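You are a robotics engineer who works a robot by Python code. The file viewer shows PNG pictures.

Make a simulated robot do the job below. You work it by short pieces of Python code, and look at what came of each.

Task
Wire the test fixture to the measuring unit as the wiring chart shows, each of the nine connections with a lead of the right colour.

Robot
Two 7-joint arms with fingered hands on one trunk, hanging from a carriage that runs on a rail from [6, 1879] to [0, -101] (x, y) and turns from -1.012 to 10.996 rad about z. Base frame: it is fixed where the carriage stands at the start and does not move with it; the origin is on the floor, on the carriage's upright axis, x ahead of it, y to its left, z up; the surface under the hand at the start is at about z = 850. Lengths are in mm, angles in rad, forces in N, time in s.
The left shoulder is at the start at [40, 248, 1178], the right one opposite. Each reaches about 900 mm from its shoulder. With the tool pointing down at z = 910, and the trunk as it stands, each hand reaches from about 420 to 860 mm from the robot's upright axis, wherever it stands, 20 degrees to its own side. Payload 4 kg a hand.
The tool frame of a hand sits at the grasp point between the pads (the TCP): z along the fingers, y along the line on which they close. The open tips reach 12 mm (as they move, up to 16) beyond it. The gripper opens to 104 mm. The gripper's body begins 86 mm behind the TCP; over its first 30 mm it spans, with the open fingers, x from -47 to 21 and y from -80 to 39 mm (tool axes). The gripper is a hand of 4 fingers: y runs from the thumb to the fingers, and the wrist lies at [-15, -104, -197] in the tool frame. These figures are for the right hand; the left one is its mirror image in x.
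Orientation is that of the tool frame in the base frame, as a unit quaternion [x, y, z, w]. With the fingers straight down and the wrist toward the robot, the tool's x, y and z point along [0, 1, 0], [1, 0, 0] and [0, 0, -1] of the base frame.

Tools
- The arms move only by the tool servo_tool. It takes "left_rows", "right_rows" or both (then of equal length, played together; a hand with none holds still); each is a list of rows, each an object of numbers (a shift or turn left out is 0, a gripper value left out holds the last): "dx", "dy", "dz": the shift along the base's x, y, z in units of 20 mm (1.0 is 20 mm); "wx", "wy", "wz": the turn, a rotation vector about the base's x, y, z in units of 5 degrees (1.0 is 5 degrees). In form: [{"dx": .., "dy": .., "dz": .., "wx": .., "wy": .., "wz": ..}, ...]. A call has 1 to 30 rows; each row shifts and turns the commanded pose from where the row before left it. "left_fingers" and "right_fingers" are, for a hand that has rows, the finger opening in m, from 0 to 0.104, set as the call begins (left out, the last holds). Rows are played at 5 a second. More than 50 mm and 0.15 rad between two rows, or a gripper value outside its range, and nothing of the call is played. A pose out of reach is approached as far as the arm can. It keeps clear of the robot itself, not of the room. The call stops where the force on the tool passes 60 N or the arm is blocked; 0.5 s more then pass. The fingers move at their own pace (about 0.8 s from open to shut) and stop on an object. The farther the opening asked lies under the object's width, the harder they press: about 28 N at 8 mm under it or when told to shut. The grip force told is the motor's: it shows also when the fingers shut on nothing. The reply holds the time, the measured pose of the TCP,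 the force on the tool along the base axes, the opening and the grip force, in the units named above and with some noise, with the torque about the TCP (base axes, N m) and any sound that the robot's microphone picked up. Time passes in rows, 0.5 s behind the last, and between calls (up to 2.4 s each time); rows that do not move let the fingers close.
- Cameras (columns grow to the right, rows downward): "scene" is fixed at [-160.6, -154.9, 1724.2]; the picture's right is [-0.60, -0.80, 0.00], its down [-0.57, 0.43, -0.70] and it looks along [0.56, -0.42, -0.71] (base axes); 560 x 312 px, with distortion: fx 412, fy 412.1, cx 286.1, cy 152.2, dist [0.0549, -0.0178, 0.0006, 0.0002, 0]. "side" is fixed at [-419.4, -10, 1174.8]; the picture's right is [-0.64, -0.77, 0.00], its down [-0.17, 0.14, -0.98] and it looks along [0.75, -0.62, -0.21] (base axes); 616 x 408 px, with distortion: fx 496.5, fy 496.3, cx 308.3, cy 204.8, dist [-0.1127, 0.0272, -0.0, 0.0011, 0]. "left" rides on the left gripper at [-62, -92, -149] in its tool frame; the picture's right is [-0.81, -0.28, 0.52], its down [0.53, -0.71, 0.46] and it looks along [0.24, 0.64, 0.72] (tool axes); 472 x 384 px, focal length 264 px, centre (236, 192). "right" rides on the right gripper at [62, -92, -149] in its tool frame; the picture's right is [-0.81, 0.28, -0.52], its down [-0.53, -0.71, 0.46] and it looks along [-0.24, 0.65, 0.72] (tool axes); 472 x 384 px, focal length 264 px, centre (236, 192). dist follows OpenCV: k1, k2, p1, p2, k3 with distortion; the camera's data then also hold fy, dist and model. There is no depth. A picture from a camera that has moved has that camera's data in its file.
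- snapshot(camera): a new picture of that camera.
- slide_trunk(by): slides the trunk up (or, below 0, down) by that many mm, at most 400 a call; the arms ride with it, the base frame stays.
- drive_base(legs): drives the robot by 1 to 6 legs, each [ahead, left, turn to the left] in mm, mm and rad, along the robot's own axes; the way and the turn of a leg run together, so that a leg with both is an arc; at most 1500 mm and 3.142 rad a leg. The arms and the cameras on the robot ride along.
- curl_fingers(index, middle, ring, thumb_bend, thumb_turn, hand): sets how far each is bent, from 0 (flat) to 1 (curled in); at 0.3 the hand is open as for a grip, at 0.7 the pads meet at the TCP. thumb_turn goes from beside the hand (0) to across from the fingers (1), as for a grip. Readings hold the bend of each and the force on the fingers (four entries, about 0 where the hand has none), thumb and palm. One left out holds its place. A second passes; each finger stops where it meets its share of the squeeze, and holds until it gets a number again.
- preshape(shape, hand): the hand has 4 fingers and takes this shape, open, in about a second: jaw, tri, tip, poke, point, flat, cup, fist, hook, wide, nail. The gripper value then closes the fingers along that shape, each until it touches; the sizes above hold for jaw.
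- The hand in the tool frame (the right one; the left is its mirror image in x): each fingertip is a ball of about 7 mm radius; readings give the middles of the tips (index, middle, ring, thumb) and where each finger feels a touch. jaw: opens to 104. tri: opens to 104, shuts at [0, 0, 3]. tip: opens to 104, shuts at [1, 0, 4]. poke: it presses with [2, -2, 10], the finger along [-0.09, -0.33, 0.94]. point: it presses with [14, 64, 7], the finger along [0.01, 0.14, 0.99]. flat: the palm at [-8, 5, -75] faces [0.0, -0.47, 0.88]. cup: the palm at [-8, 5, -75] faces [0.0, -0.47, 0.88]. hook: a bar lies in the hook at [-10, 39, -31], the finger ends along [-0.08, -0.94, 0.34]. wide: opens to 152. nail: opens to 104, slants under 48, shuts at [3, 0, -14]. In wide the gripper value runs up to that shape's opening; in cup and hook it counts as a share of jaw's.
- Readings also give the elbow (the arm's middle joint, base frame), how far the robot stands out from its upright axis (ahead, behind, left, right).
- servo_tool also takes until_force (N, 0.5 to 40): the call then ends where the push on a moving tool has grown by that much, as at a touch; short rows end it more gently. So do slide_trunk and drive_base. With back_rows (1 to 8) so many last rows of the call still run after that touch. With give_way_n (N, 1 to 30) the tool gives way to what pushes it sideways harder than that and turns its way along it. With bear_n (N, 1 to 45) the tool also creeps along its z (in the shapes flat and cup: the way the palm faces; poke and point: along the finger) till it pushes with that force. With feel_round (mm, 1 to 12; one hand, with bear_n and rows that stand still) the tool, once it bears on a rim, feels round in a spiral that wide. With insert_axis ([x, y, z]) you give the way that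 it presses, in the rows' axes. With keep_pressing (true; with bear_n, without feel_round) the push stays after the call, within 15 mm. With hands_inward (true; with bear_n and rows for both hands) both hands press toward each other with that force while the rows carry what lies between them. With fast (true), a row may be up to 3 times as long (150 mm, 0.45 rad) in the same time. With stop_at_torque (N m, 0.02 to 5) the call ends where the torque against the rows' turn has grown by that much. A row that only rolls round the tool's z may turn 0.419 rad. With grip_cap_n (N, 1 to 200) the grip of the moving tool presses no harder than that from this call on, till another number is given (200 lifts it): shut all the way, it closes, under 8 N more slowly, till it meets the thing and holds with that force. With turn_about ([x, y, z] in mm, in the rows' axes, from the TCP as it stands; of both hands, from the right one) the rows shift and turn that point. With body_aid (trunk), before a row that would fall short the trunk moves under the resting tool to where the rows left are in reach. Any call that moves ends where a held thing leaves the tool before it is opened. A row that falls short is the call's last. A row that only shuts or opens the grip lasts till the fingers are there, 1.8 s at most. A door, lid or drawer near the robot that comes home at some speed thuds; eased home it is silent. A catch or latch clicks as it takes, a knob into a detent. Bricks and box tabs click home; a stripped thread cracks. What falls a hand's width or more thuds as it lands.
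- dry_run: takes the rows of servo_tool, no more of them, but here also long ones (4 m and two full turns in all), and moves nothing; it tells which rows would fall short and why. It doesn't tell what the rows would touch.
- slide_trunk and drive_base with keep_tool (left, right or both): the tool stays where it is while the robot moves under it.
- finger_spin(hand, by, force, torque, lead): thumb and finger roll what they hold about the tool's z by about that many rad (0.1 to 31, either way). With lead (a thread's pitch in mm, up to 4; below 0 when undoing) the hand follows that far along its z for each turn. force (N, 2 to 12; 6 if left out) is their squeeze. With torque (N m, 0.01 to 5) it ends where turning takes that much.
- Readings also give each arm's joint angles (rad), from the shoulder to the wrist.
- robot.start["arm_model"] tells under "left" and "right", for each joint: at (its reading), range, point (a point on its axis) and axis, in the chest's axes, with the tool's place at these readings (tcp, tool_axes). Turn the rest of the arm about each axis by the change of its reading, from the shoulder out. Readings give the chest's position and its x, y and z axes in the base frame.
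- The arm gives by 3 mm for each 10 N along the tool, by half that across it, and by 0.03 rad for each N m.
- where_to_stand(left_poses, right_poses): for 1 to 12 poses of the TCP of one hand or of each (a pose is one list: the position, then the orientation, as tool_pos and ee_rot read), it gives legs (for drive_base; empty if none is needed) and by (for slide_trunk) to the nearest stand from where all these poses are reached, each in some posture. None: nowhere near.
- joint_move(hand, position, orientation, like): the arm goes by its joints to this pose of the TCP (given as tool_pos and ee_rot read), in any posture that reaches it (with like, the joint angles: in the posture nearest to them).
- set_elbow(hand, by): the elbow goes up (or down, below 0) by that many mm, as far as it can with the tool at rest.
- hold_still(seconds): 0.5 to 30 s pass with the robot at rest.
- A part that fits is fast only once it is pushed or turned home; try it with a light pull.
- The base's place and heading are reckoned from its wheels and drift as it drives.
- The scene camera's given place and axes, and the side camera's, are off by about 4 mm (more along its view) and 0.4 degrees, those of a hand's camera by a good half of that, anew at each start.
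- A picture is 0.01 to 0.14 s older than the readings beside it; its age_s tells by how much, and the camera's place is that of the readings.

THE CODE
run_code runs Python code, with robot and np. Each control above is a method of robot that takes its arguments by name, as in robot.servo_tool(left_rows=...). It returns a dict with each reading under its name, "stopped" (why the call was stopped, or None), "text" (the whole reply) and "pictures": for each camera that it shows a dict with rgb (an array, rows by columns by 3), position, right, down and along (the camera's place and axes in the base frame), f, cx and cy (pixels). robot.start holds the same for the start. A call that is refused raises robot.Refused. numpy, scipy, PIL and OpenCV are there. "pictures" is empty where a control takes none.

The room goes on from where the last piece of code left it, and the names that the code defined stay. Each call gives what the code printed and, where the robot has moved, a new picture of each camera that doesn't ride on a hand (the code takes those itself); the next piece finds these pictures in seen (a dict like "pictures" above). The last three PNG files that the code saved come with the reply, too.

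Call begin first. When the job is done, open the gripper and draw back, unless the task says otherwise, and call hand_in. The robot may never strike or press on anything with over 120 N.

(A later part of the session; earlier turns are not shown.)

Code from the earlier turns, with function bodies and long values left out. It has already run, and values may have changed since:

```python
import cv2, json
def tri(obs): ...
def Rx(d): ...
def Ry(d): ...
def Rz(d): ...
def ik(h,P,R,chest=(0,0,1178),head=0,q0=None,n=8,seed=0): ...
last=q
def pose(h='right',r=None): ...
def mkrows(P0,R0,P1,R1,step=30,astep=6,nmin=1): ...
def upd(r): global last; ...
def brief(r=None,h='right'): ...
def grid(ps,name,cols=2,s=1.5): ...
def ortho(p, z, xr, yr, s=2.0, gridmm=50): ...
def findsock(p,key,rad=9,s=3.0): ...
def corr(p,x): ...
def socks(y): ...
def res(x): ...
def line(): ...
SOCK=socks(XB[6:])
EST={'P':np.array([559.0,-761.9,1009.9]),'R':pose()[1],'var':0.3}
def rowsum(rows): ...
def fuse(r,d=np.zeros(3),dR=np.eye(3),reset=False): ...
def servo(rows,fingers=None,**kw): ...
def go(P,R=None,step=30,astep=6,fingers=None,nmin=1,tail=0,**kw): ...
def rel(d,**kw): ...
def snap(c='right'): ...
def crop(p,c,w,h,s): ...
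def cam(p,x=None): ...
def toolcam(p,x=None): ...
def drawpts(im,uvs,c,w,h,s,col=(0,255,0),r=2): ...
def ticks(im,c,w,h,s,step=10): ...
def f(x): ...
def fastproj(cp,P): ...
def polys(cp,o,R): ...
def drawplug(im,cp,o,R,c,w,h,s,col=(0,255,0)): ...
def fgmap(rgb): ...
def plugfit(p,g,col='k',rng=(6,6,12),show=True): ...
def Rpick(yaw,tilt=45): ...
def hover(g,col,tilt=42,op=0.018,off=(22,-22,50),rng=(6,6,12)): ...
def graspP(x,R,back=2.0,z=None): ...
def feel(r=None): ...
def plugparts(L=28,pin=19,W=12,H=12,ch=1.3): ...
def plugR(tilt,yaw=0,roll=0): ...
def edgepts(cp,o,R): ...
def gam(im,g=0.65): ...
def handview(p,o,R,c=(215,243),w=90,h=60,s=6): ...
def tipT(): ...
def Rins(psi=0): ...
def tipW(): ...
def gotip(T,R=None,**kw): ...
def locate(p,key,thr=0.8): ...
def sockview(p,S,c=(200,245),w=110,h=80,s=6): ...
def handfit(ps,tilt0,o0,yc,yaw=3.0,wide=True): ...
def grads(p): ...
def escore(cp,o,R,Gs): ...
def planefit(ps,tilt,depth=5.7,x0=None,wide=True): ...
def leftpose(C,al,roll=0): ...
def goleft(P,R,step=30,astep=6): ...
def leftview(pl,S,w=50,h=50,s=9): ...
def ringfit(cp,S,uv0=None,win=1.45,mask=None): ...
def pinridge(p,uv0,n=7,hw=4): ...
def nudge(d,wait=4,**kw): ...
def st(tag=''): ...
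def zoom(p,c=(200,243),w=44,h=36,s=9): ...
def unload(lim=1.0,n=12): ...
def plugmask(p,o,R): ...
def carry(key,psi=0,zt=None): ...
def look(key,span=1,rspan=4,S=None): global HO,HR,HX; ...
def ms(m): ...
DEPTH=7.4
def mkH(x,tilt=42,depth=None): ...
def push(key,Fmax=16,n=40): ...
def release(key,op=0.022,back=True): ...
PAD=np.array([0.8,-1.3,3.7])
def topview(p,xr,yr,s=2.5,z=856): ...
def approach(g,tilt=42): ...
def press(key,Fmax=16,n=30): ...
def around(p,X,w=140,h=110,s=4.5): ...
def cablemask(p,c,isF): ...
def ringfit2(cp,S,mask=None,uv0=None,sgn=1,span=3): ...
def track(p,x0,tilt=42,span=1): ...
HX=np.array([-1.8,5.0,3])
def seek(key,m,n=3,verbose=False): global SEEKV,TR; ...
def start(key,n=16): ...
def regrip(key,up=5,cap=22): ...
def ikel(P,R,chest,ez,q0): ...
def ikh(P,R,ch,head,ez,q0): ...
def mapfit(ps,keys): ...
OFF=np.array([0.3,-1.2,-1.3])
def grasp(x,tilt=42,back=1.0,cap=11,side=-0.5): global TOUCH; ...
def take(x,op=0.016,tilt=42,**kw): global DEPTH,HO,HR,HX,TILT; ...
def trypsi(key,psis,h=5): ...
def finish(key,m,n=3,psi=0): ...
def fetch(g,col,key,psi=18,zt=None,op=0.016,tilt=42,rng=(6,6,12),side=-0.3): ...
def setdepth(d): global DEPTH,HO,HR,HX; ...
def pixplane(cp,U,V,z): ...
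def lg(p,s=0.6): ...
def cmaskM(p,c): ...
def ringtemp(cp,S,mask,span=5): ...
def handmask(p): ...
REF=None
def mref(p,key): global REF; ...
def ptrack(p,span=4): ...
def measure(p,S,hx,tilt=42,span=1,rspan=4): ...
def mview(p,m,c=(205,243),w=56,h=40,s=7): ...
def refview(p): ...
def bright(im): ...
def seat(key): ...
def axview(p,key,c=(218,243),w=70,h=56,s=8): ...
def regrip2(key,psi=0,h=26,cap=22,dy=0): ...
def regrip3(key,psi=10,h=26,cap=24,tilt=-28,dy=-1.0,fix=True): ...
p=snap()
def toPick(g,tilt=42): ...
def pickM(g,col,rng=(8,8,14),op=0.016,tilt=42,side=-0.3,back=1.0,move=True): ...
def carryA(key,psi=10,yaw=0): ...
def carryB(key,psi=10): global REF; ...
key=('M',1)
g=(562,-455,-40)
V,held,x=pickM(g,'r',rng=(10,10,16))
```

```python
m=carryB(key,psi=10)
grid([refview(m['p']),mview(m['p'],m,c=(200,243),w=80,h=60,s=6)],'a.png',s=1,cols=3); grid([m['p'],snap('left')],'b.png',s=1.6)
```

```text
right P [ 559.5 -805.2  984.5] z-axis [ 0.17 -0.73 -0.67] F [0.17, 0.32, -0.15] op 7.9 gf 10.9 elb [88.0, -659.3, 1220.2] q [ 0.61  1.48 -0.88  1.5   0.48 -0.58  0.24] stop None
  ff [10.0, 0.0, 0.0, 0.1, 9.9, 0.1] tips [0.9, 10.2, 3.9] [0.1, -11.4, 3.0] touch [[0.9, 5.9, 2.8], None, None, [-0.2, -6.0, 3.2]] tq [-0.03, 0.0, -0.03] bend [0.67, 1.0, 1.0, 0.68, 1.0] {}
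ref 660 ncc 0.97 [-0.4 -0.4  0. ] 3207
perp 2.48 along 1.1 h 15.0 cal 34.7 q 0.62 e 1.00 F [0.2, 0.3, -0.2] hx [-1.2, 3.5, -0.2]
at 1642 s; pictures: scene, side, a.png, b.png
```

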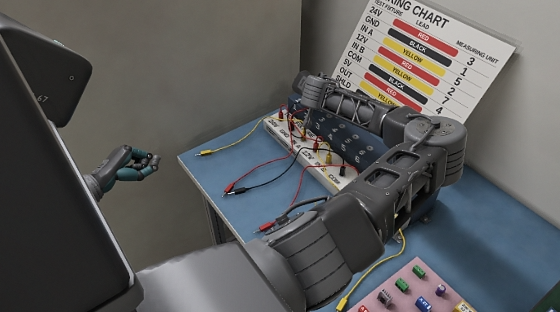

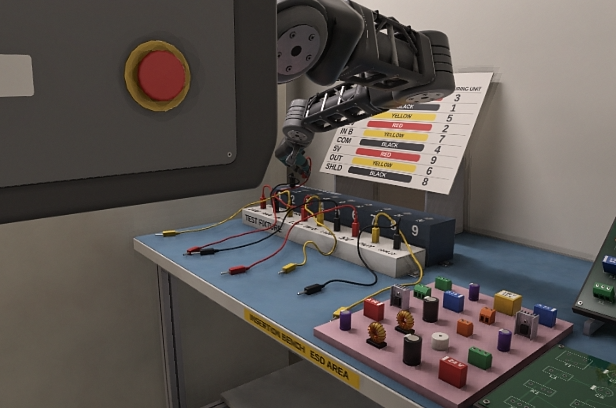

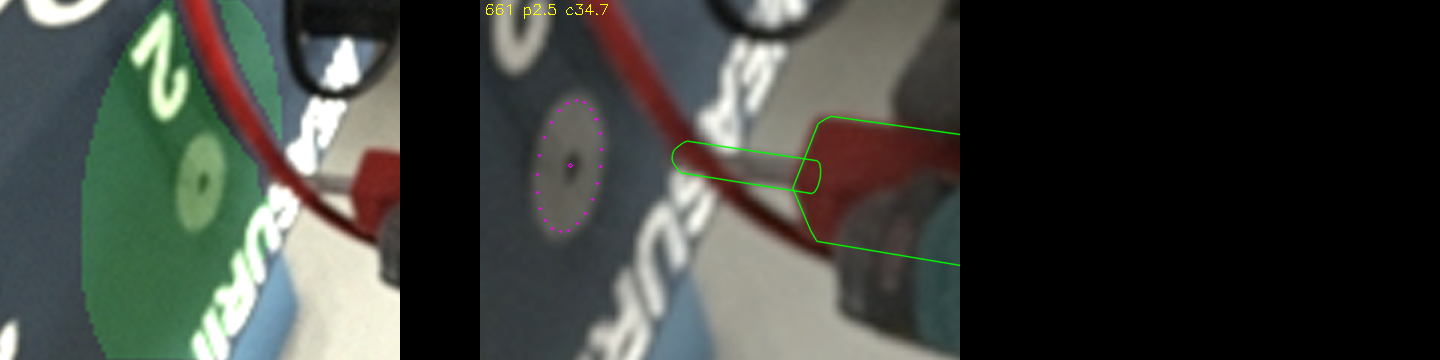

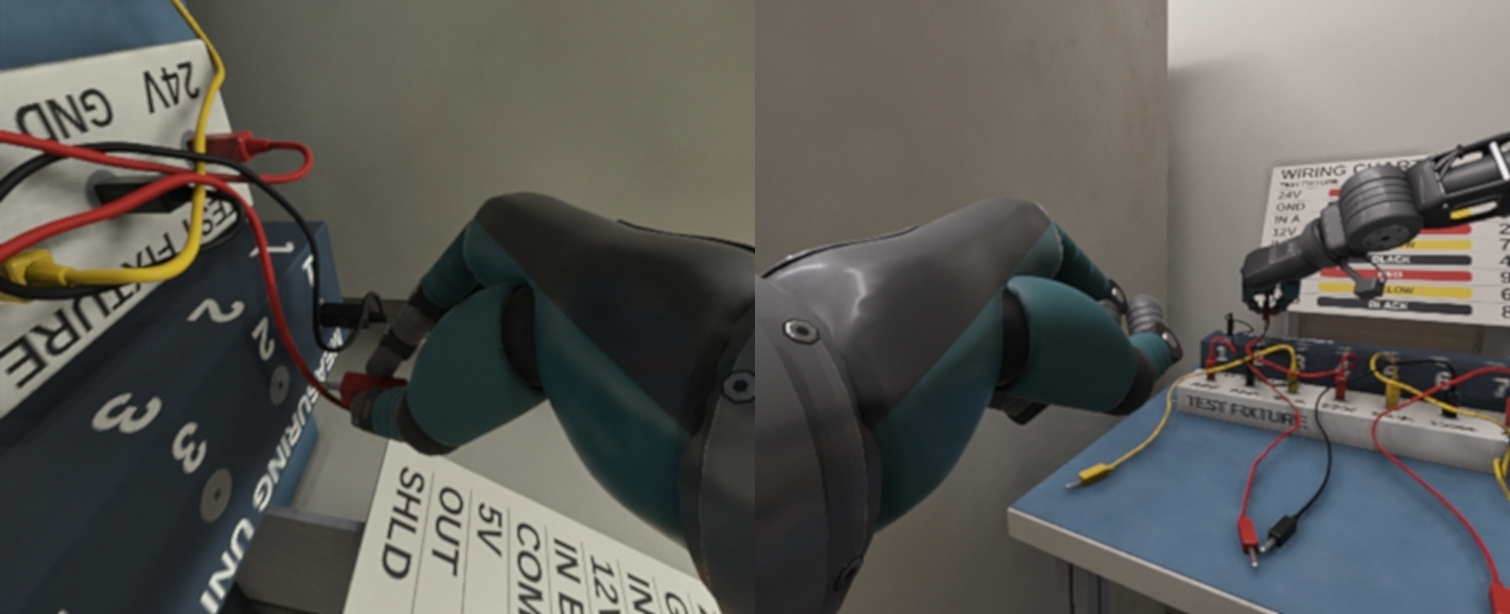

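```python
d=-m['perp']*m['n']; d[2]=-7; nudge(d); m=look(key); print(ms(m))
pl=snap('left')
grid([mview(m['p'],m,c=(200,235),w=90,h=75,s=7),bright(around(pl,SOCK[key]+[0,0,20],50,42,12))],'a.png',s=1,cols=2)
```

```text
perp 0.40 along 0.8 h 8.3 cal 19.5 q 0.56 e 0.90 F [-0.3, 0.3, -0.0] hx [-1.2, 3.5, -1.0]
at 1643 s; pictures: scene, side, a.png
```

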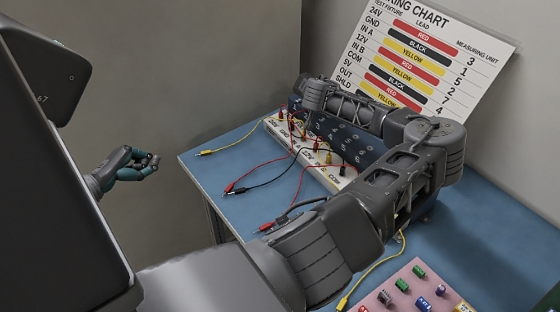

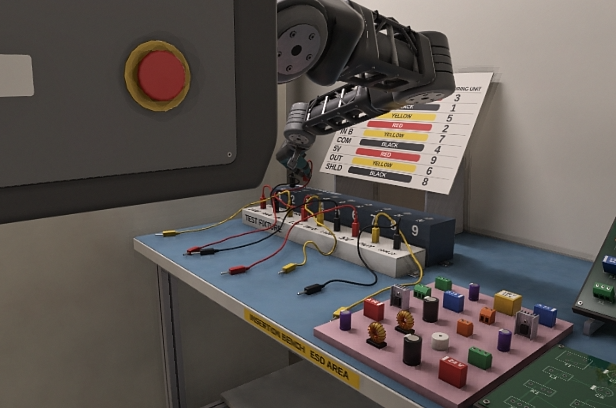

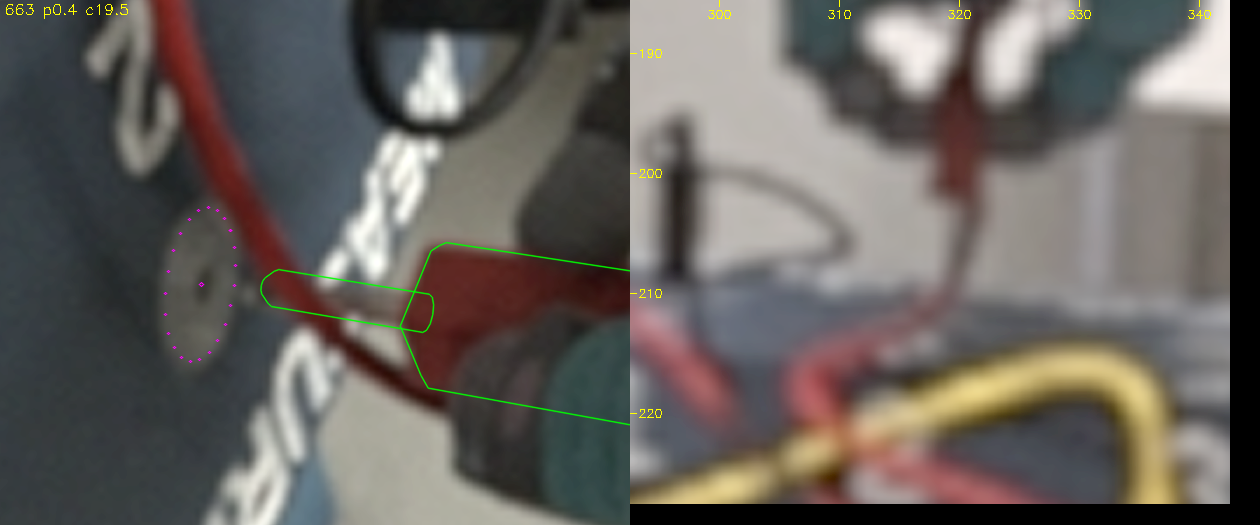

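```python
ok=seek(key,m,n=2); print(ok); grid(SEEKV+[bright(around(snap('left'),SOCK[key]+[0,0,20],50,36,8))],'a.png',s=1,cols=3)
```

```text
IN after 1 pecks []
0.5/10/-0.1 -0.5/7/-0.6 -0.5/7/-0.5 -0.1/5/-0.2 0.1/3/-0.1 -0.1/1/0.3 -0.2/1/-0.1 0.2/-0/0.4 0.3/0/0.5 0.3/-2/0.2 0.4/-2/-0.2 0.3/-5/0.2
True
at 1657 s; pictures: scene, side, a.png
```

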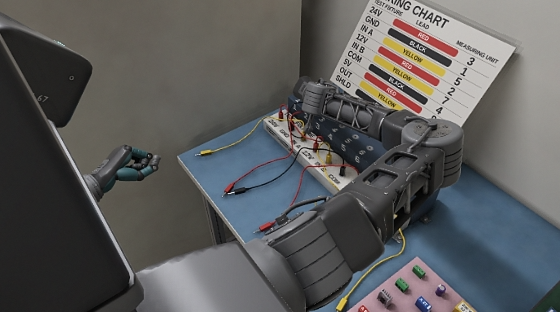

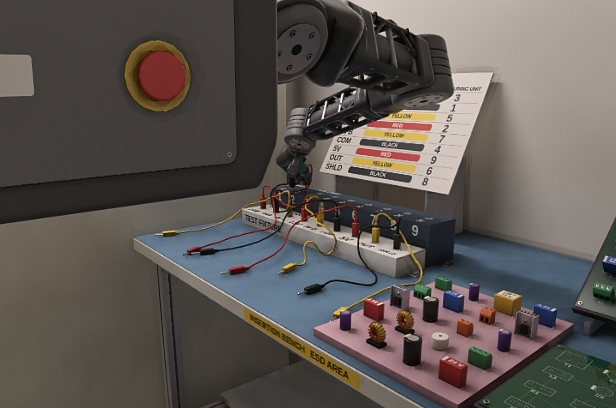

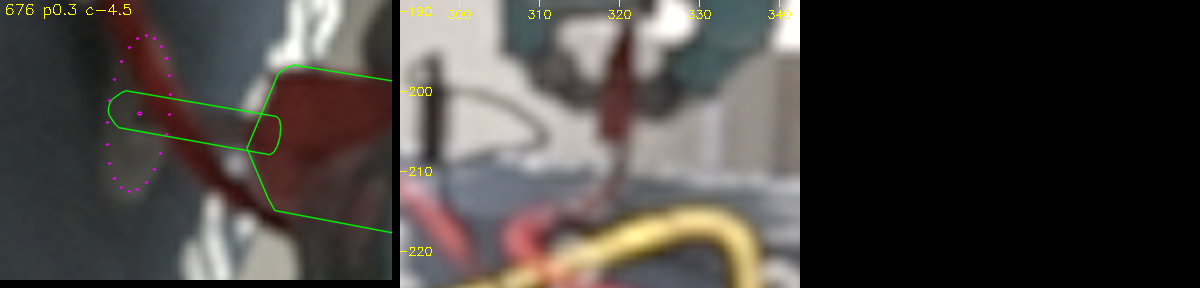

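```python
def start2(key,n=16,depth=9.0,Fmax=6.3):
    zs=[]; z0=last['right_tool_pos'][2]; out=[]; latsum=np.zeros(2)
    for i in range(n):
        F=np.array(last['right_mean force']); lat=np.clip(F[:2]*0.2,-0.3,0.3)*(np.abs(F[:2])>1.0)*(np.abs(latsum)<1.0); latsum+=lat
        nudge((lat[0],lat[1],-0.9),wait=3); zs.append(last['right_tool_pos'][2]); F=last['right_mean force']; tp=last['right_fingertips']
        out.append('%.0f:%.1f(%.1f,%.1f)'%(z0-zs[-1],F[2],F[0],F[1])); sunk=z0-np.mean(zs[-2:])
        if F[2]>Fmax or sunk>depth: break
        if abs(tp[0][0]-tp[3][0])>5.5 or last['stopped']: print('pinch skewed',last['stopped']); break
    print('start',' '.join(out)); st(); return sunk
sunk=start2(key)
grid([axview(snap(),key),bright(around(snap('left'),SOCK[key]+[0,0,20],50,40,11))],'a.png',s=1,cols=2)
```

```text
start 2:0.6(0.5,-0.0) 2:1.6(0.6,-0.0) 2:1.3(0.3,0.1) 2:2.1(0.6,-0.2) 3:3.2(0.2,0.6) 4:3.4(0.8,0.5) 6:3.0(0.2,0.5) 6:2.5(0.5,0.3) 7:2.6(0.0,0.2) 8:2.8(0.8,0.3) 8:3.1(0.4,0.2) 8:4.1(0.7,1.0) 9:4.7(0.5,0.8) 10:5.7(-0.1,1.4)
 F [-0.13, 1.41, 5.69] gf 10.4 [0.9, 10.2, 3.9] [-1.0, -11.1, 1.9] [558.6, -807.2, 958.0]
at 1669 s; pictures: scene, side, a.png
```

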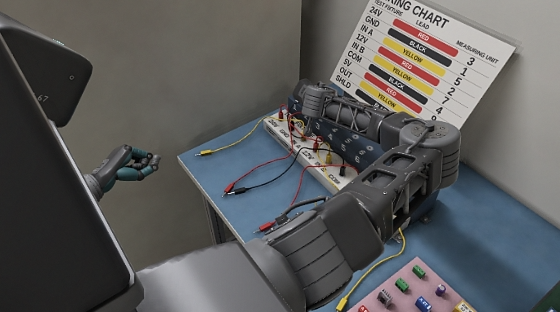

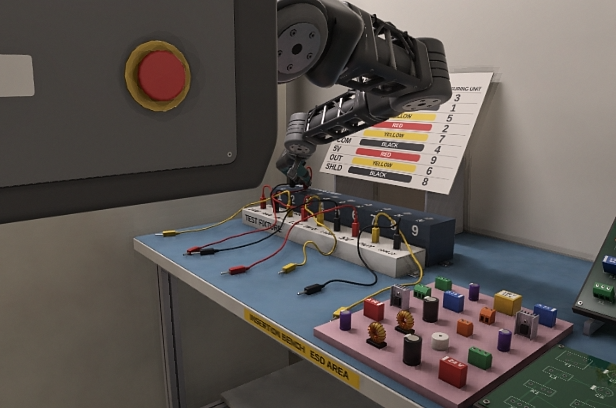

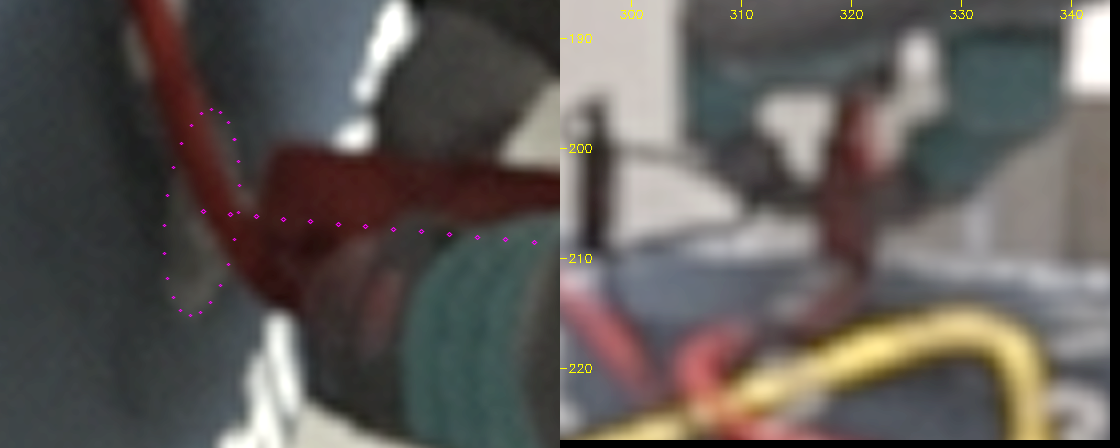

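```python
unload(2.0); servo([{}]*5,fingers=0.022); S0=REF['Sr']; R=Rpick(10,-28)
go(S0+[0,-1,31]-R@PAD,R,step=3,astep=3,tail=3); p=snap()
grid([axview(p,key,c=(215,240),w=100,h=80,s=7),bright(around(snap('left'),SOCK[key]+[0,0,20],50,46,12))],'a.png',s=1,cols=2)
```

```text
unloaded F [1.09, 0.22, 0.84] gf 11.3 [0.9, 10.2, 3.9] [-0.6, -10.8, 3.4] [558.3, -806.5, 957.7]
at 1675 s; pictures: scene, side, a.png
```

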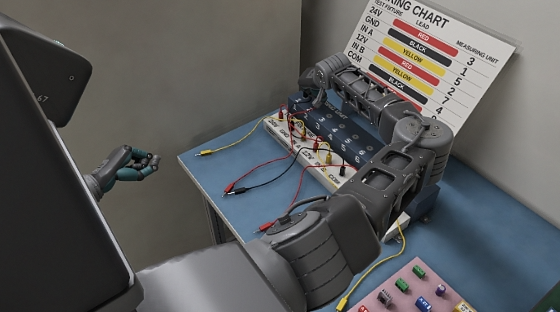

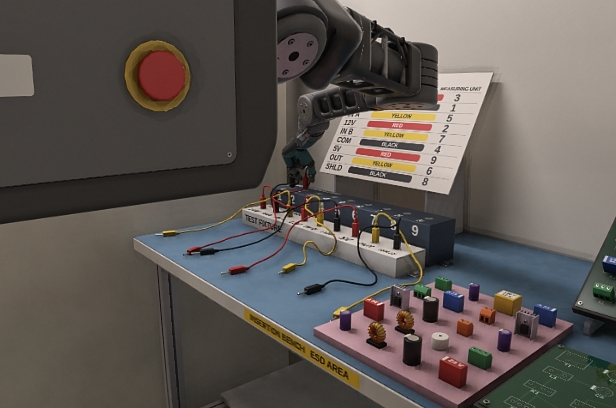

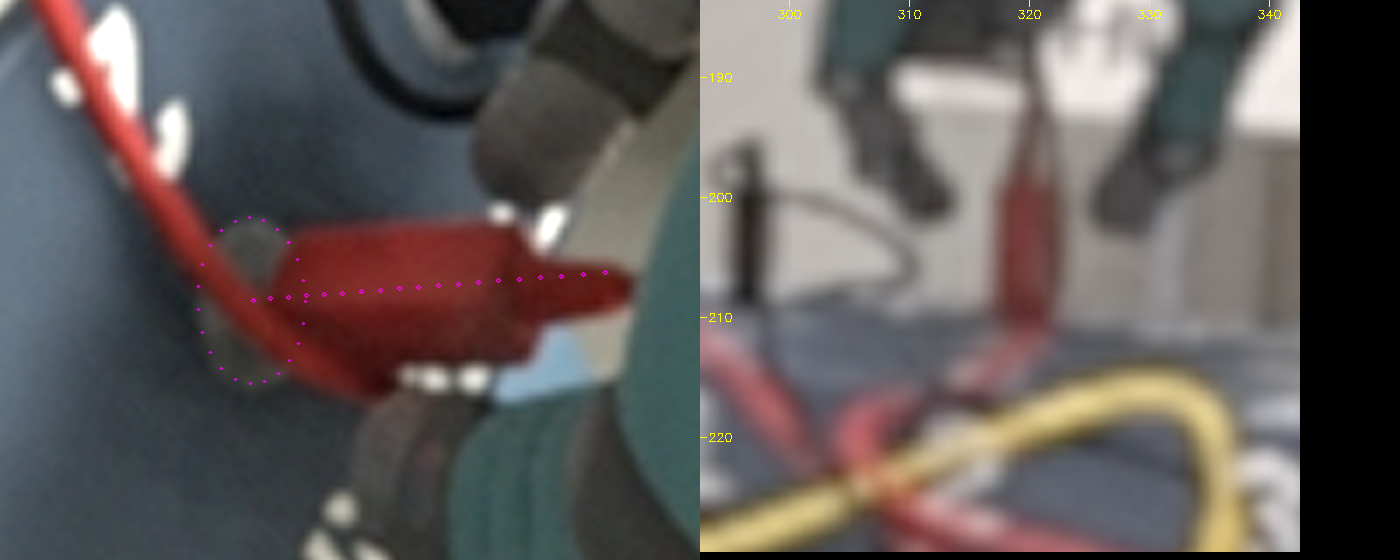

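```python
def close(cap=24):
    servo([{}]*7,fingers=0.0,grip_cap_n=cap); st('regrip')
    for i in range(5):
        F=np.array(last['right_mean force'])
        if np.abs(F[:2]).max()<1.0: break
        nudge(np.r_[np.clip(F[:2]*0.4,-1,1),0],wait=3)
    feel()
nudge((0,0,-2)); close(); V=[bright(press(key))]; V.append(axview(snap(),key)); grid(V,'a.png',s=1,cols=2)
```

```text
regrip F [0.19, -0.03, 0.22] gf 24.2 [1.2, 10.6, 4.1] [0.0, -11.4, 1.4] [560.4, -811.4, 966.2]
  ff [22.8, 0.0, 0.0, 0.0, 22.0, 0.0] tips [1.2, 10.6, 4.1] [0.0, -11.4, 1.4] touch [[1.4, 5.8, 4.3], None, None, [-0.2, -6.0, 2.4]] tq [-0.01, -0.05, -0.03] bend [0.68, 1.0, 1.0, 0.67, 1.0] {}
press 0:1.4 1:3.2 2:5.2 2:6.8 1:7.9 2:9.7 2:10.7 2:10.8 2:12.3 3:13.7 3:14.0 8:10.3 9:11.9 9:14.1 9:15.1 9:16.8
end F [-1.75, 1.26, 16.82] gf 23.7 [0.6, 8.8, 4.0] [-5.3, -11.0, 1.8] [562.6, -810.4, 957.0]
at 1693 s; pictures: scene, side, a.png
```

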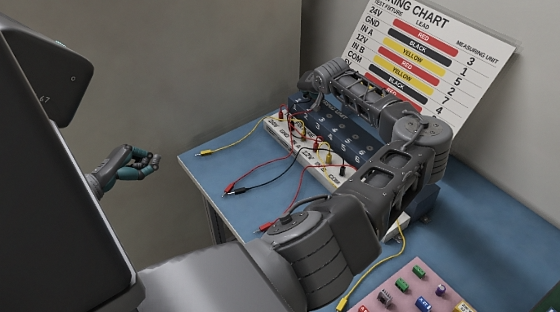

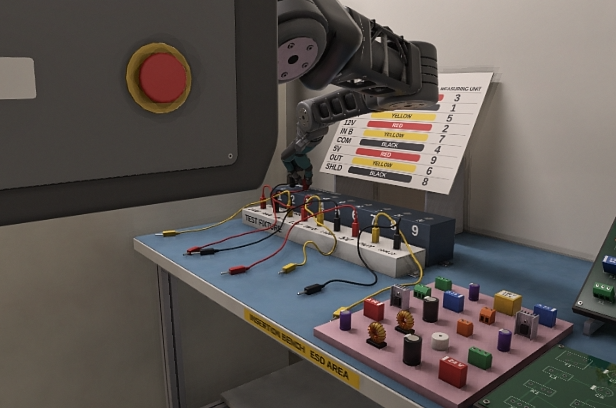

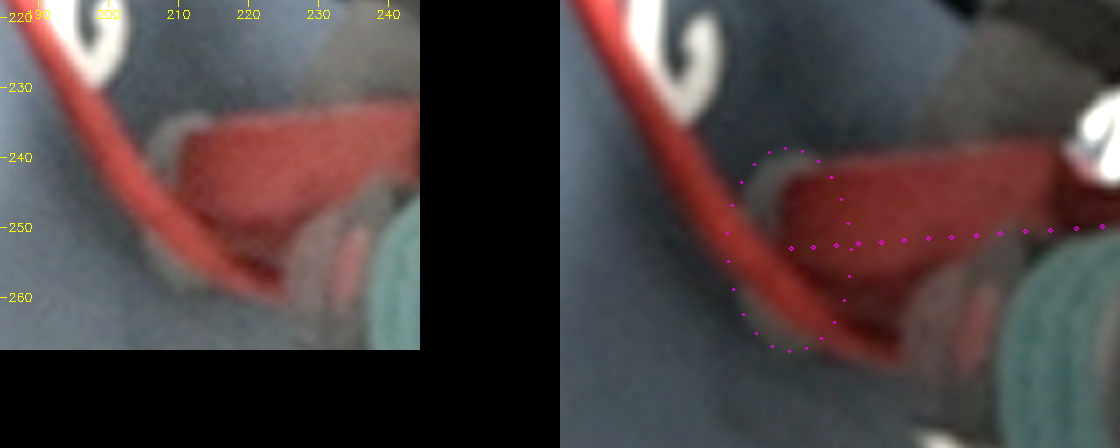

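```python
V=release(key)
p=snap(); grid([bright(V[0]),p,snap('left')],'a.png',s=1.2); brief()
```

```text
unloaded F [2.35, -1.98, 1.39] gf 23.8 [0.6, 8.8, 4.0] [-4.0, -10.9, 2.1] [560.5, -809.2, 958.8]
back F None gf 0.1 [0.5, 17.6, 3.7] [0.5, -18.4, 3.0] [546.8, -756.1, 1034.9]
right P [ 546.8 -756.1 1034.9] z-axis [ 0.08 -0.46 -0.88] F [-0.5, -0.5, 0.0] op 23.6 gf 0.1 elb [82.2, -660.4, 1239.0] q [ 0.83  1.53 -0.89  1.53  1.18 -0.79 -0.19] stop None
at 1705 s; pictures: scene, side, a.png
```

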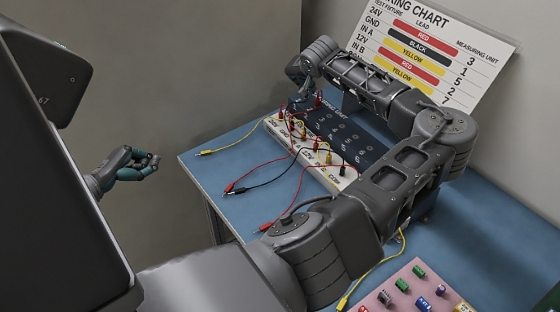

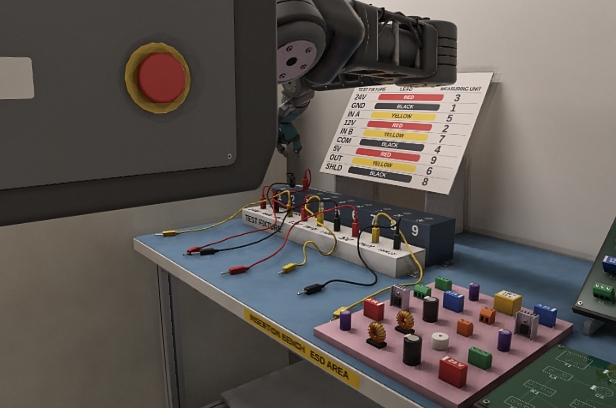

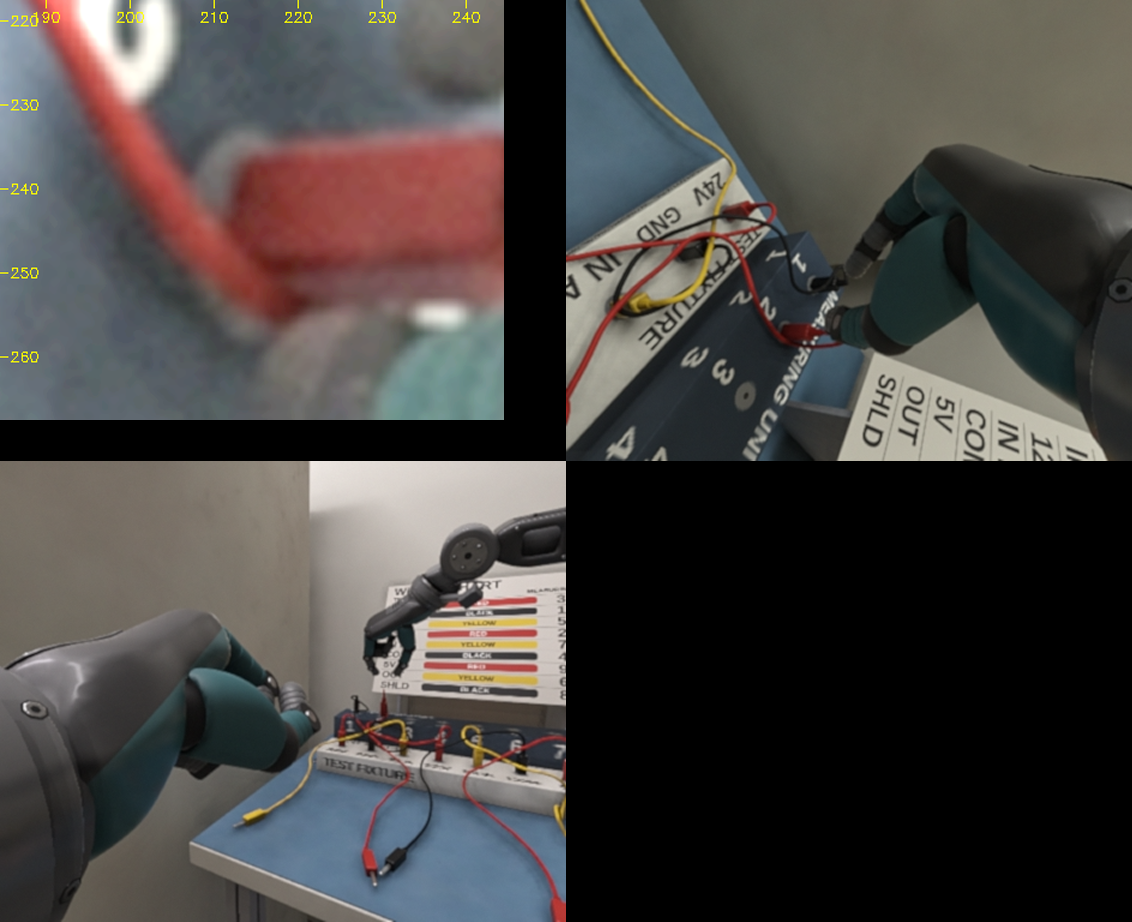

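```python
key=('M',2); g=(503,-454,22)
toPick(g); x,p,im=hover(g,'r',op=0.016,rng=(10,10,16)); xb,sb,imb=plugfit(p,(475,-470,-25),'k',(14,14,20)); print(xb,sb)
grid([im,imb,topview(p,(440,560),(-520,-400),4)],'a.png',s=1,cols=3)
```

```text
right P [ 532.4 -465.8  905.2] z-axis [-0.25  0.62 -0.74] F [-0.43, -0.25, -0.58] op 18.1 gf 0.1 elb [151.1, -625.9, 1142.1] q [ 0.69  1.16 -0.94  1.28  2.31 -1.   -0.51] stop None
plug [ 501.36 -459.77   23.41] 1002
[ 477.05 -479.52  -18.16] 934.0064086914062
at 1710 s; pictures: scene, side, a.png
```

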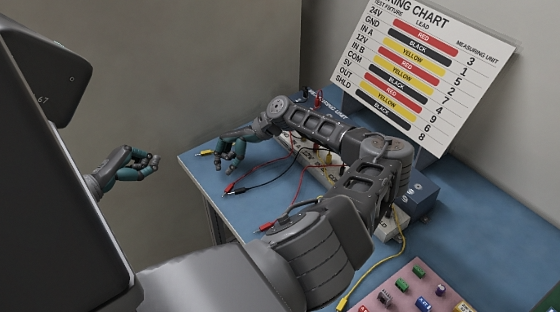

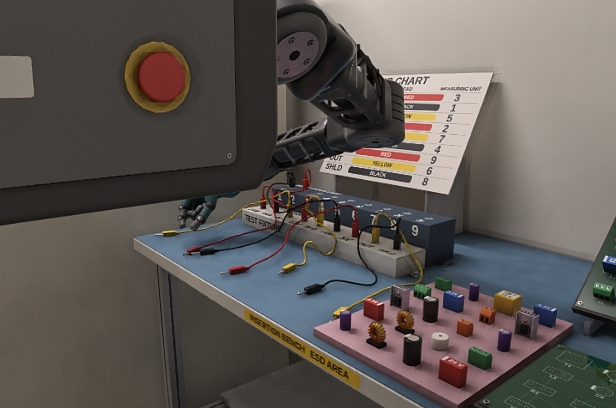

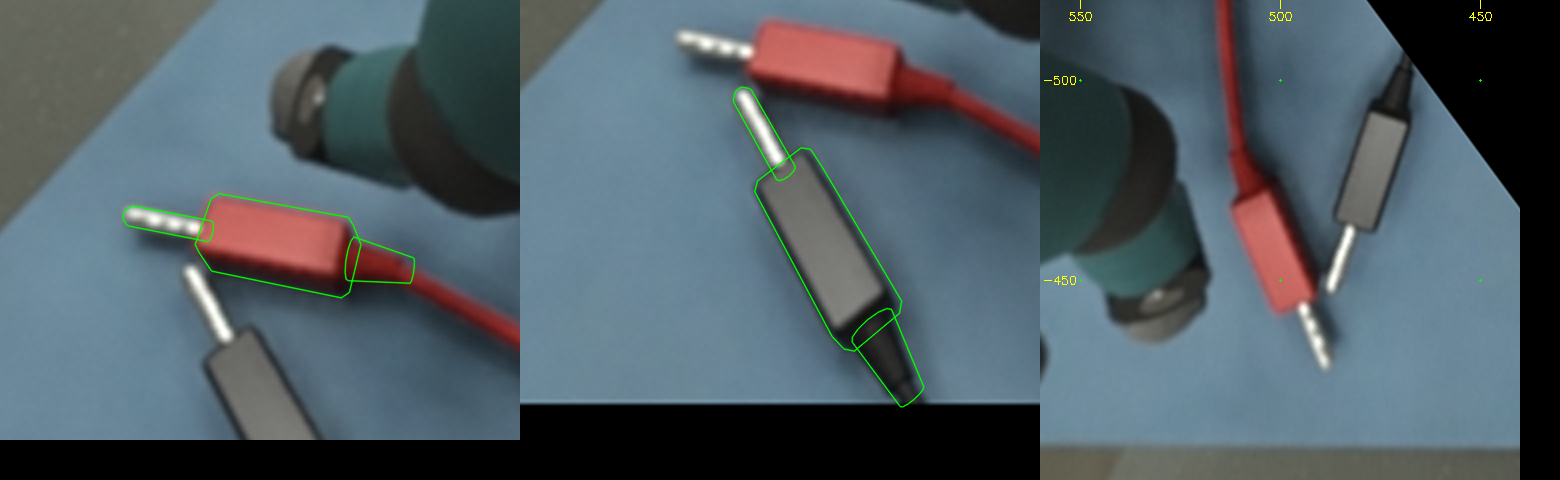

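```python
rel((0,0,25)); x4,p,im=hover(xb,'k',op=0.016,rng=(5,5,8))
pa,pb=grasp(x4,tilt=42,cap=11,side=-0.3); feel()
z0=last['right_tool_pos'][2]
rel((0,0,10),step=5); P=EST['P']; go((P[0]-45,P[1]-10,P[2]),Rpick(-5,42),step=10,astep=4)
r=servo(mkrows(EST['P'],EST['R'],EST['P']+[0,0,-11],EST['R'],0.8),until_force=1.5); st('down')
servo([{}]*5,fingers=0.020); rel((0,0,40),step=8,tail=2); p=snap()
grid([im,topview(p,(400,540),(-560,-400),3.5),p],'a.png',s=1,cols=3)
```

```text
right P [ 491.9 -507.7  905.5] z-axis [ 0.21  0.64 -0.74] F [0.0, 0.11, -0.08] op 18.1 gf 0.0 elb [60.4, -663.5, 1241.0] q [ 0.37  1.6  -0.98  1.83  2.57 -0.11 -0.23] stop None
plug [ 478.99 -476.51  -18.5 ] 596
touch [ 477.2 -479.3  862. ] [-0.5, 0.7, 0.7] [None, None, None, [-6.0, -17.7, 10.7]]
grip 12.8 4.7 [0.03, 0.06, 0.36]
  ff [3.8, 0.0, 0.1, 0.1, 4.1, 0.0] tips [1.6, 11.9, 3.3] [0.3, -11.4, 3.6] touch [[0.9, 7.4, 2.4], None, None, [0.3, -6.0, 3.7]] tq [-0.02, 0.0, -0.01] bend [0.67, 0.99, 1.0, 0.66, 1.0] {}
down F None gf 6.2 [1.1, 10.7, 3.3] [-0.7, -10.4, 3.5] [433.5, -491.9, 861.7]
at 1732 s; pictures: scene, side, a.png
```

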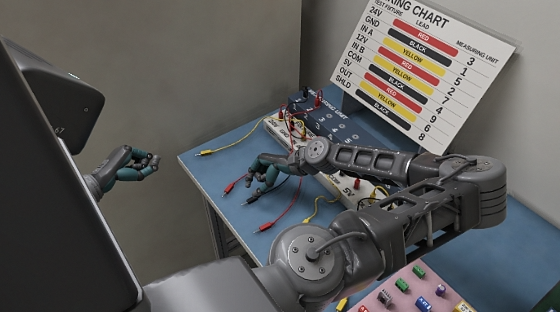

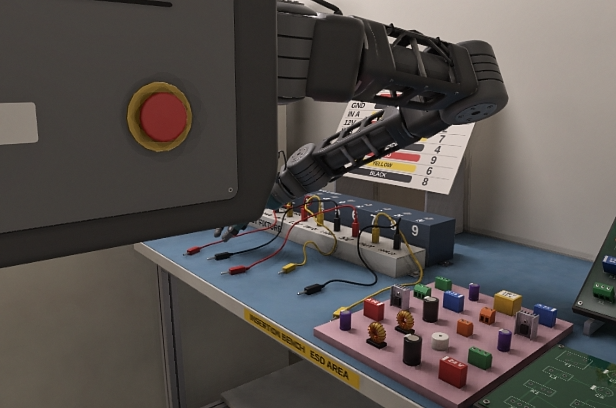

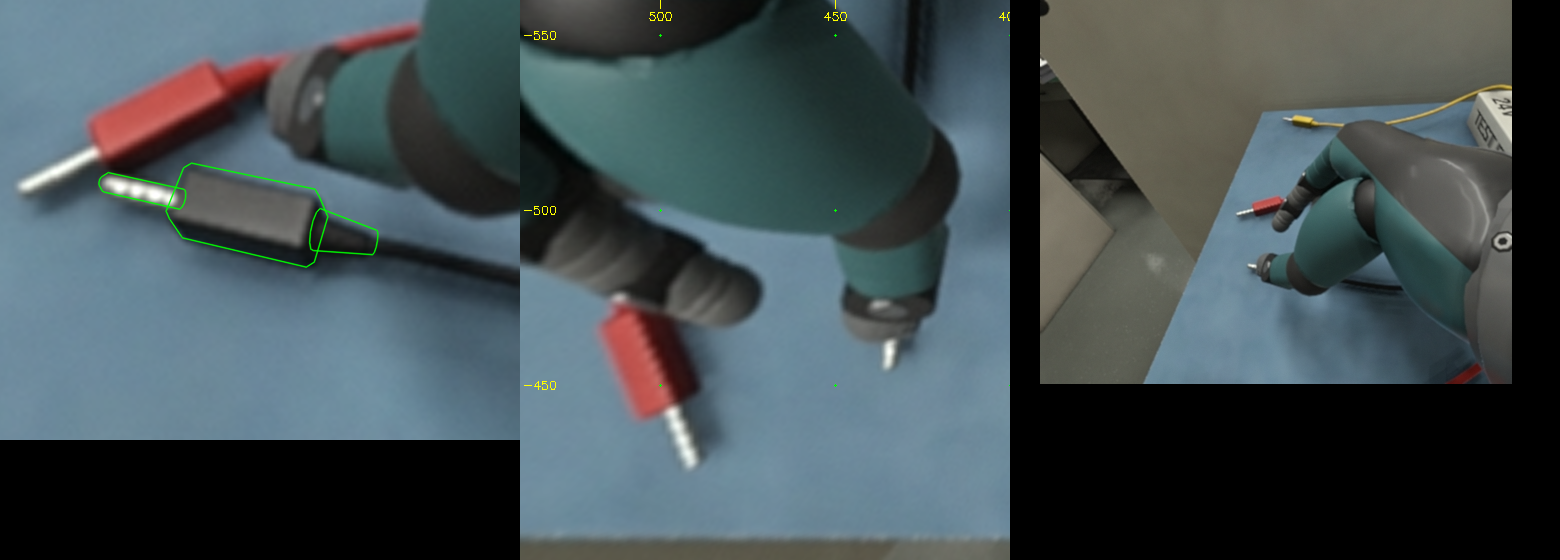

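```python
key=('M',2); g=(502,-459,23)
rel((20,0,15))
V,held,x=pickM(g,'r',rng=(6,6,10),move=False)
if held:
    carryA(key,yaw=x[2]); pa=snap(); m=carryB(key,psi=10); V+=[mview(m['p'],m,c=(200,243),w=80,h=60,s=6)]
    grid([pa,m['p'],snap('left')],'b.png',s=1.2,cols=3)
grid(V,'a.png',s=0.8,cols=4)
```

```text
right P [ 532.4 -470.4  907.5] z-axis [-0.26  0.62 -0.74] F [0.28, -0.07, 0.1] op 15.3 gf 0.0 elb [177.3, -631.1, 1206.6] q [ 1.41  1.21 -1.92  1.28  2.78 -0.9  -0.74] stop None
plug [ 501.91 -458.11   23.25] 964
touch [ 503.3 -461.2  863.3] [0.7, 0.3, 0.0] [None, None, None, [-5.4, -17.7, 11.9]]
grip 4.5 5.1 [-0.15, -0.13, 1.04]
  ff [5.3, 0.0, 0.1, 0.0, 5.4, 0.1] tips [1.2, 11.9, 4.7] [0.8, -11.7, 3.5] touch [[1.1, 6.0, 4.5], None, None, [1.3, -6.3, 3.5]] tq [0.03, -0.01, 0.03] bend [0.65, 0.99, 1.0, 0.67, 1.0] {}
  planefit [-0.82  3.4  -3.03] score 0.679 tip [23.88  0.98 29.3 ]
DEPTH 5.8
  ff [5.6, 0.0, 0.0, 0.0, 5.5, 0.0] tips [0.9, 11.4, 4.5] [0.8, -11.7, 3.5] touch [[1.6, 6.6, 4.3], None, None, [0.9, -5.9, 3.0]] tq [0.01, 0.01, 0.0] bend [0.66, 0.99, 1.0, 0.67, 1.0] {}
right P [ 504.4 -804.1  983.4] z-axis [ 0.09 -0.74 -0.67] F [-0.26, 0.02, -0.31] op 7.0 gf 5.2 elb [56.9, -660.1, 1245.0] q [ 1.14  1.63 -1.46  1.65  0.58 -0.65  0.17] stop None
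  ff [5.7, 0.0, 0.1, 0.0, 5.7, 0.1] tips [0.9, 11.4, 4.5] [0.8, -11.7, 3.5] touch [[1.2, 5.1, 3.8], None, None, [1.6, -6.3, 3.2]] tq [0.04, -0.01, 0.0] bend [0.66, 0.99, 1.0, 0.67, 1.0] {}
ref 697 ncc 0.96 [ 0.1 -2.1  0. ] 3445
perp 1.88 along -1.6 h 14.7 cal 26.7 q 0.58 e 1.00 F [-0.3, 0.0, -0.3] hx [-1.0, 3.5, -3.8]
at 1760 s; pictures: scene, side, b.png, a.png
```

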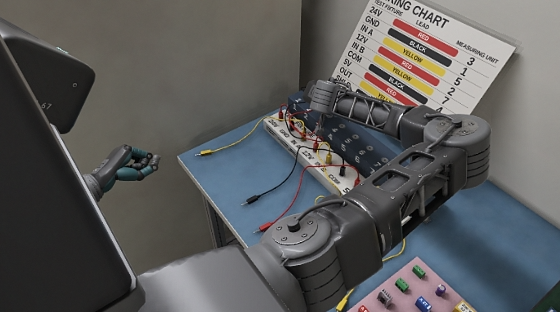

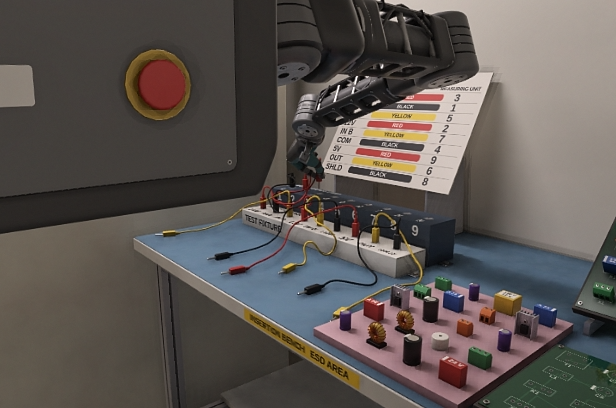

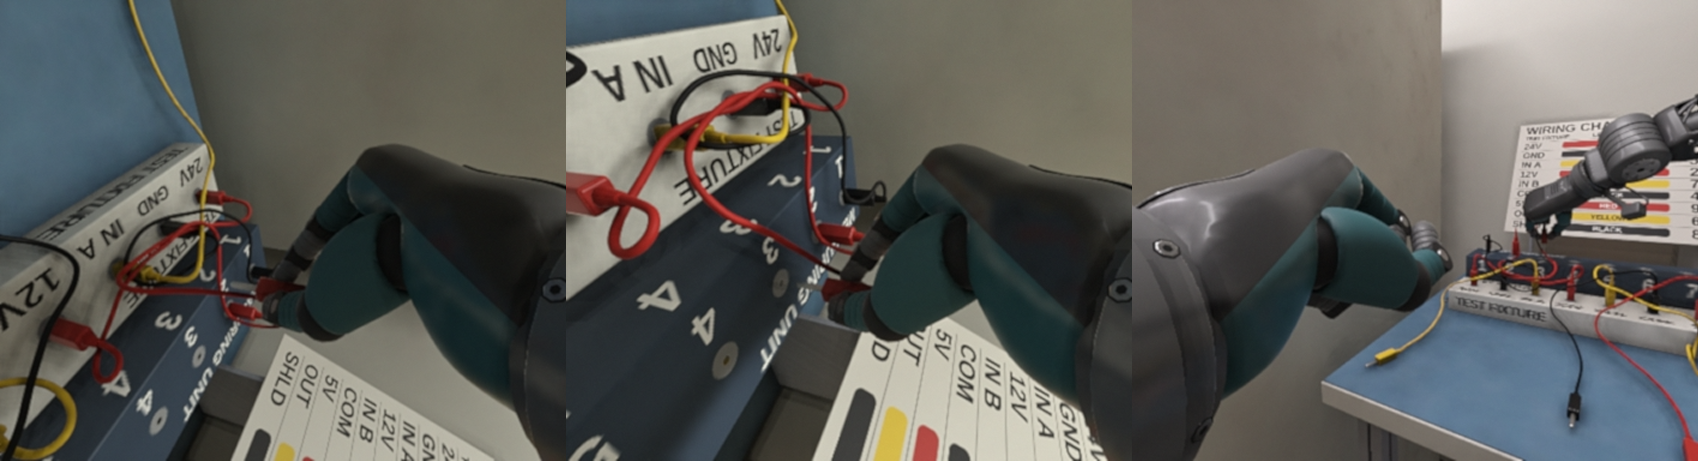

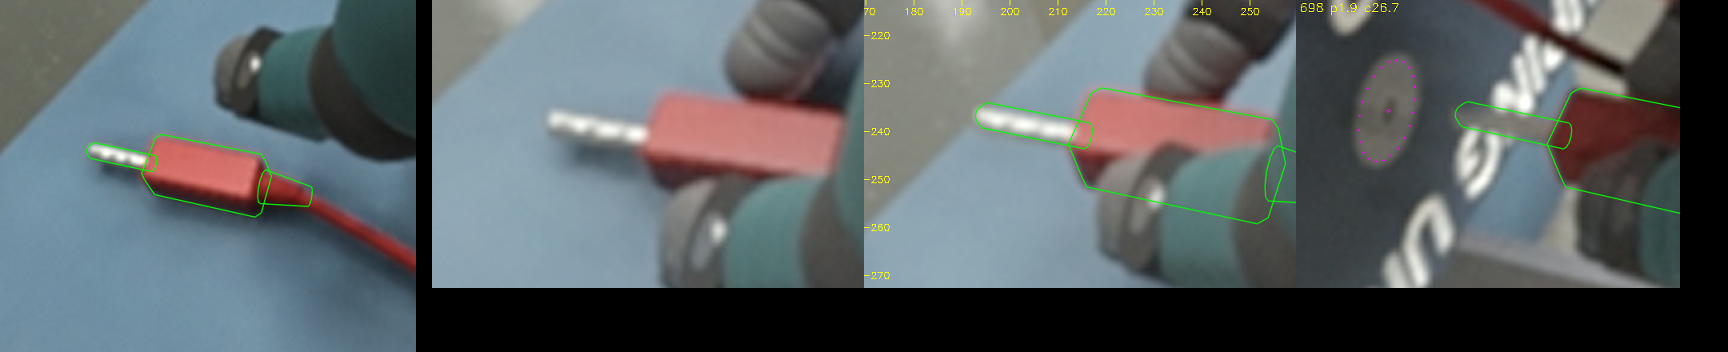

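```python
def finishM(key,m,n=3,psi=10):
    V=[]; ok=seek(key,m,n=n); V+=SEEKV[-1:]
    if ok:
        sunk=start2(key); V.append(axview(snap(),key,s=6))
        if sunk>6:
            V+=[regrip3(key,psi=psi,h=29),bright(press(key))]
        else: ok=False
    grid(V,'a.png',s=0.9,cols=4); print('ok',ok); return ok
ok=finishM(key,m)
```

```text
blocked (-0.4, 2.4) [ 503.59 -807.26  968.5 ]
  blocked (0.2, 0.4) [ 503.71 -804.97  968.88]
  blocked (0.4, -0.5) [ 504.52 -805.57  968.83]
-0.6/9/-0.1 -0.5/7/-0.0 -0.5/7/-0.0 0.9/6/0.0 1.1/6/-0.1 -0.0/4/0.1 0.2/4/0.2 -0.4/2/0.4 -0.3/2/0.8 -0.3/2/0.6 -0.3/2/2.3 -0.4/2/2.4 -1.6/10/-0.2 -0.1/10/0.1 -0.6/8/-0.3 -0.7/5/-0.2 0.5/6/-0.4 -0.0/6/0.1 0.2/4/-0.0 0.2/3/0.1 0.3/1/0.1 0.2/1/-0.3 0.3/0/1.4 0.0/0/1.5 0.2/1/2.2 -0.8/13/-0.1 0.4/12/-0.2 0.5/10/0.1 -0.3/7/-0.1 -0.2/5/0.1 -0.1/6/-0.2 -0.6/3/-0.4 -0.8/-0/0.0 0.5/2/0.0 0.6/0/-0.1 0.7/-1/1.2 0.4/-0/2.5
ok False
at 1865 s; pictures: scene, side, a.png
```

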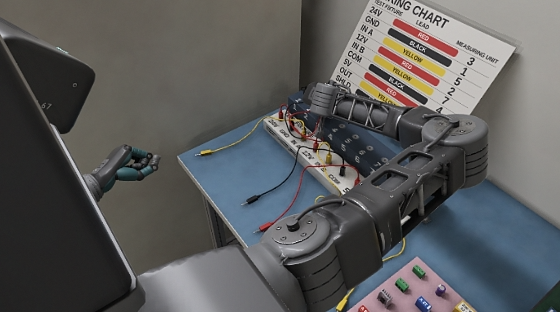

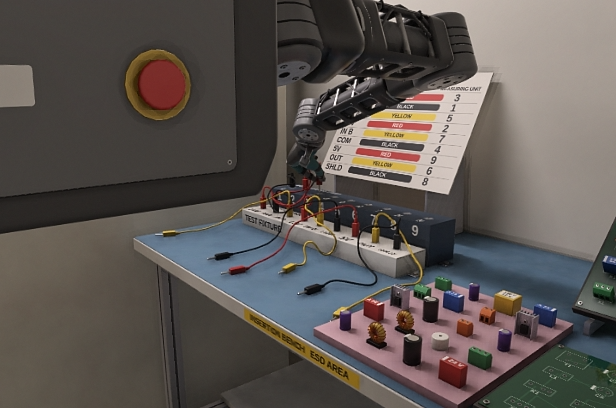

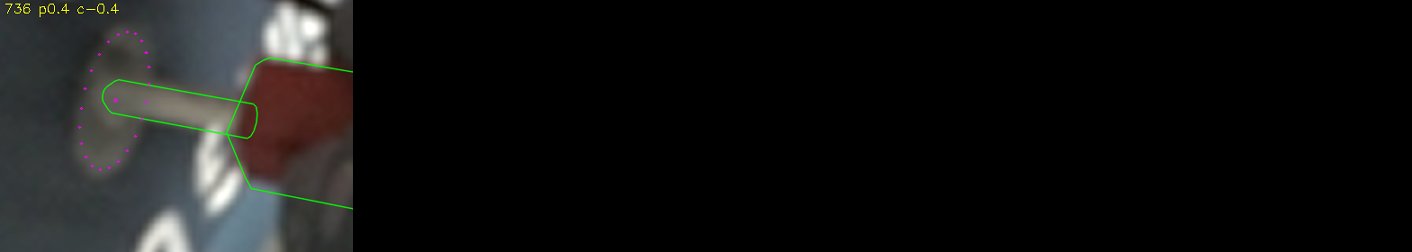

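```python
idx=[i for i,t in enumerate(TR) if t['F'][2]>2.1]; print(idx,[TR[i]['hx'].round(1).tolist() for i in idx],[TR[i]['F'].round(1).tolist() for i in idx])
def fine(t,c=(202,238),w=36,h=30,s=14):
    p=t['p']; im=crop(p,c,w,h,s).astype(float); lo,hi=np.percentile(im,2),np.percentile(im,85); im=np.clip((im-lo)/(hi-lo)*230,0,255).astype(np.uint8)
    drawpts(im,[t['uv']],c,w,h,s,(255,0,255),3); drawpts(im,fastproj(cam(p),t['T'][None]),c,w,h,s,(0,255,0),3); cv2.putText(im,'%d p%.1f c%.1f'%(p['id'],t['perp'],t['cal']),(4,14),0,0.5,(255,255,0),1); return im
m=look(key)
grid([fine(TR[i]) for i in idx]+[fine(m),fine(TR[3])],'a.png',s=1,cols=3)
```

```text
[10, 11, 24, 36] [[-1.1, 3.2, -3.6], [-0.8, 3.1, -3.1], [-1.4, 3.0, -3.2], [-1.3, 2.9, -1.9]] [[0.5, 0.0, 2.3], [1.0, 0.2, 2.4], [0.3, 0.2, 2.2], [0.7, 0.1, 2.4]]
at 1868 s; pictures: a.png
```

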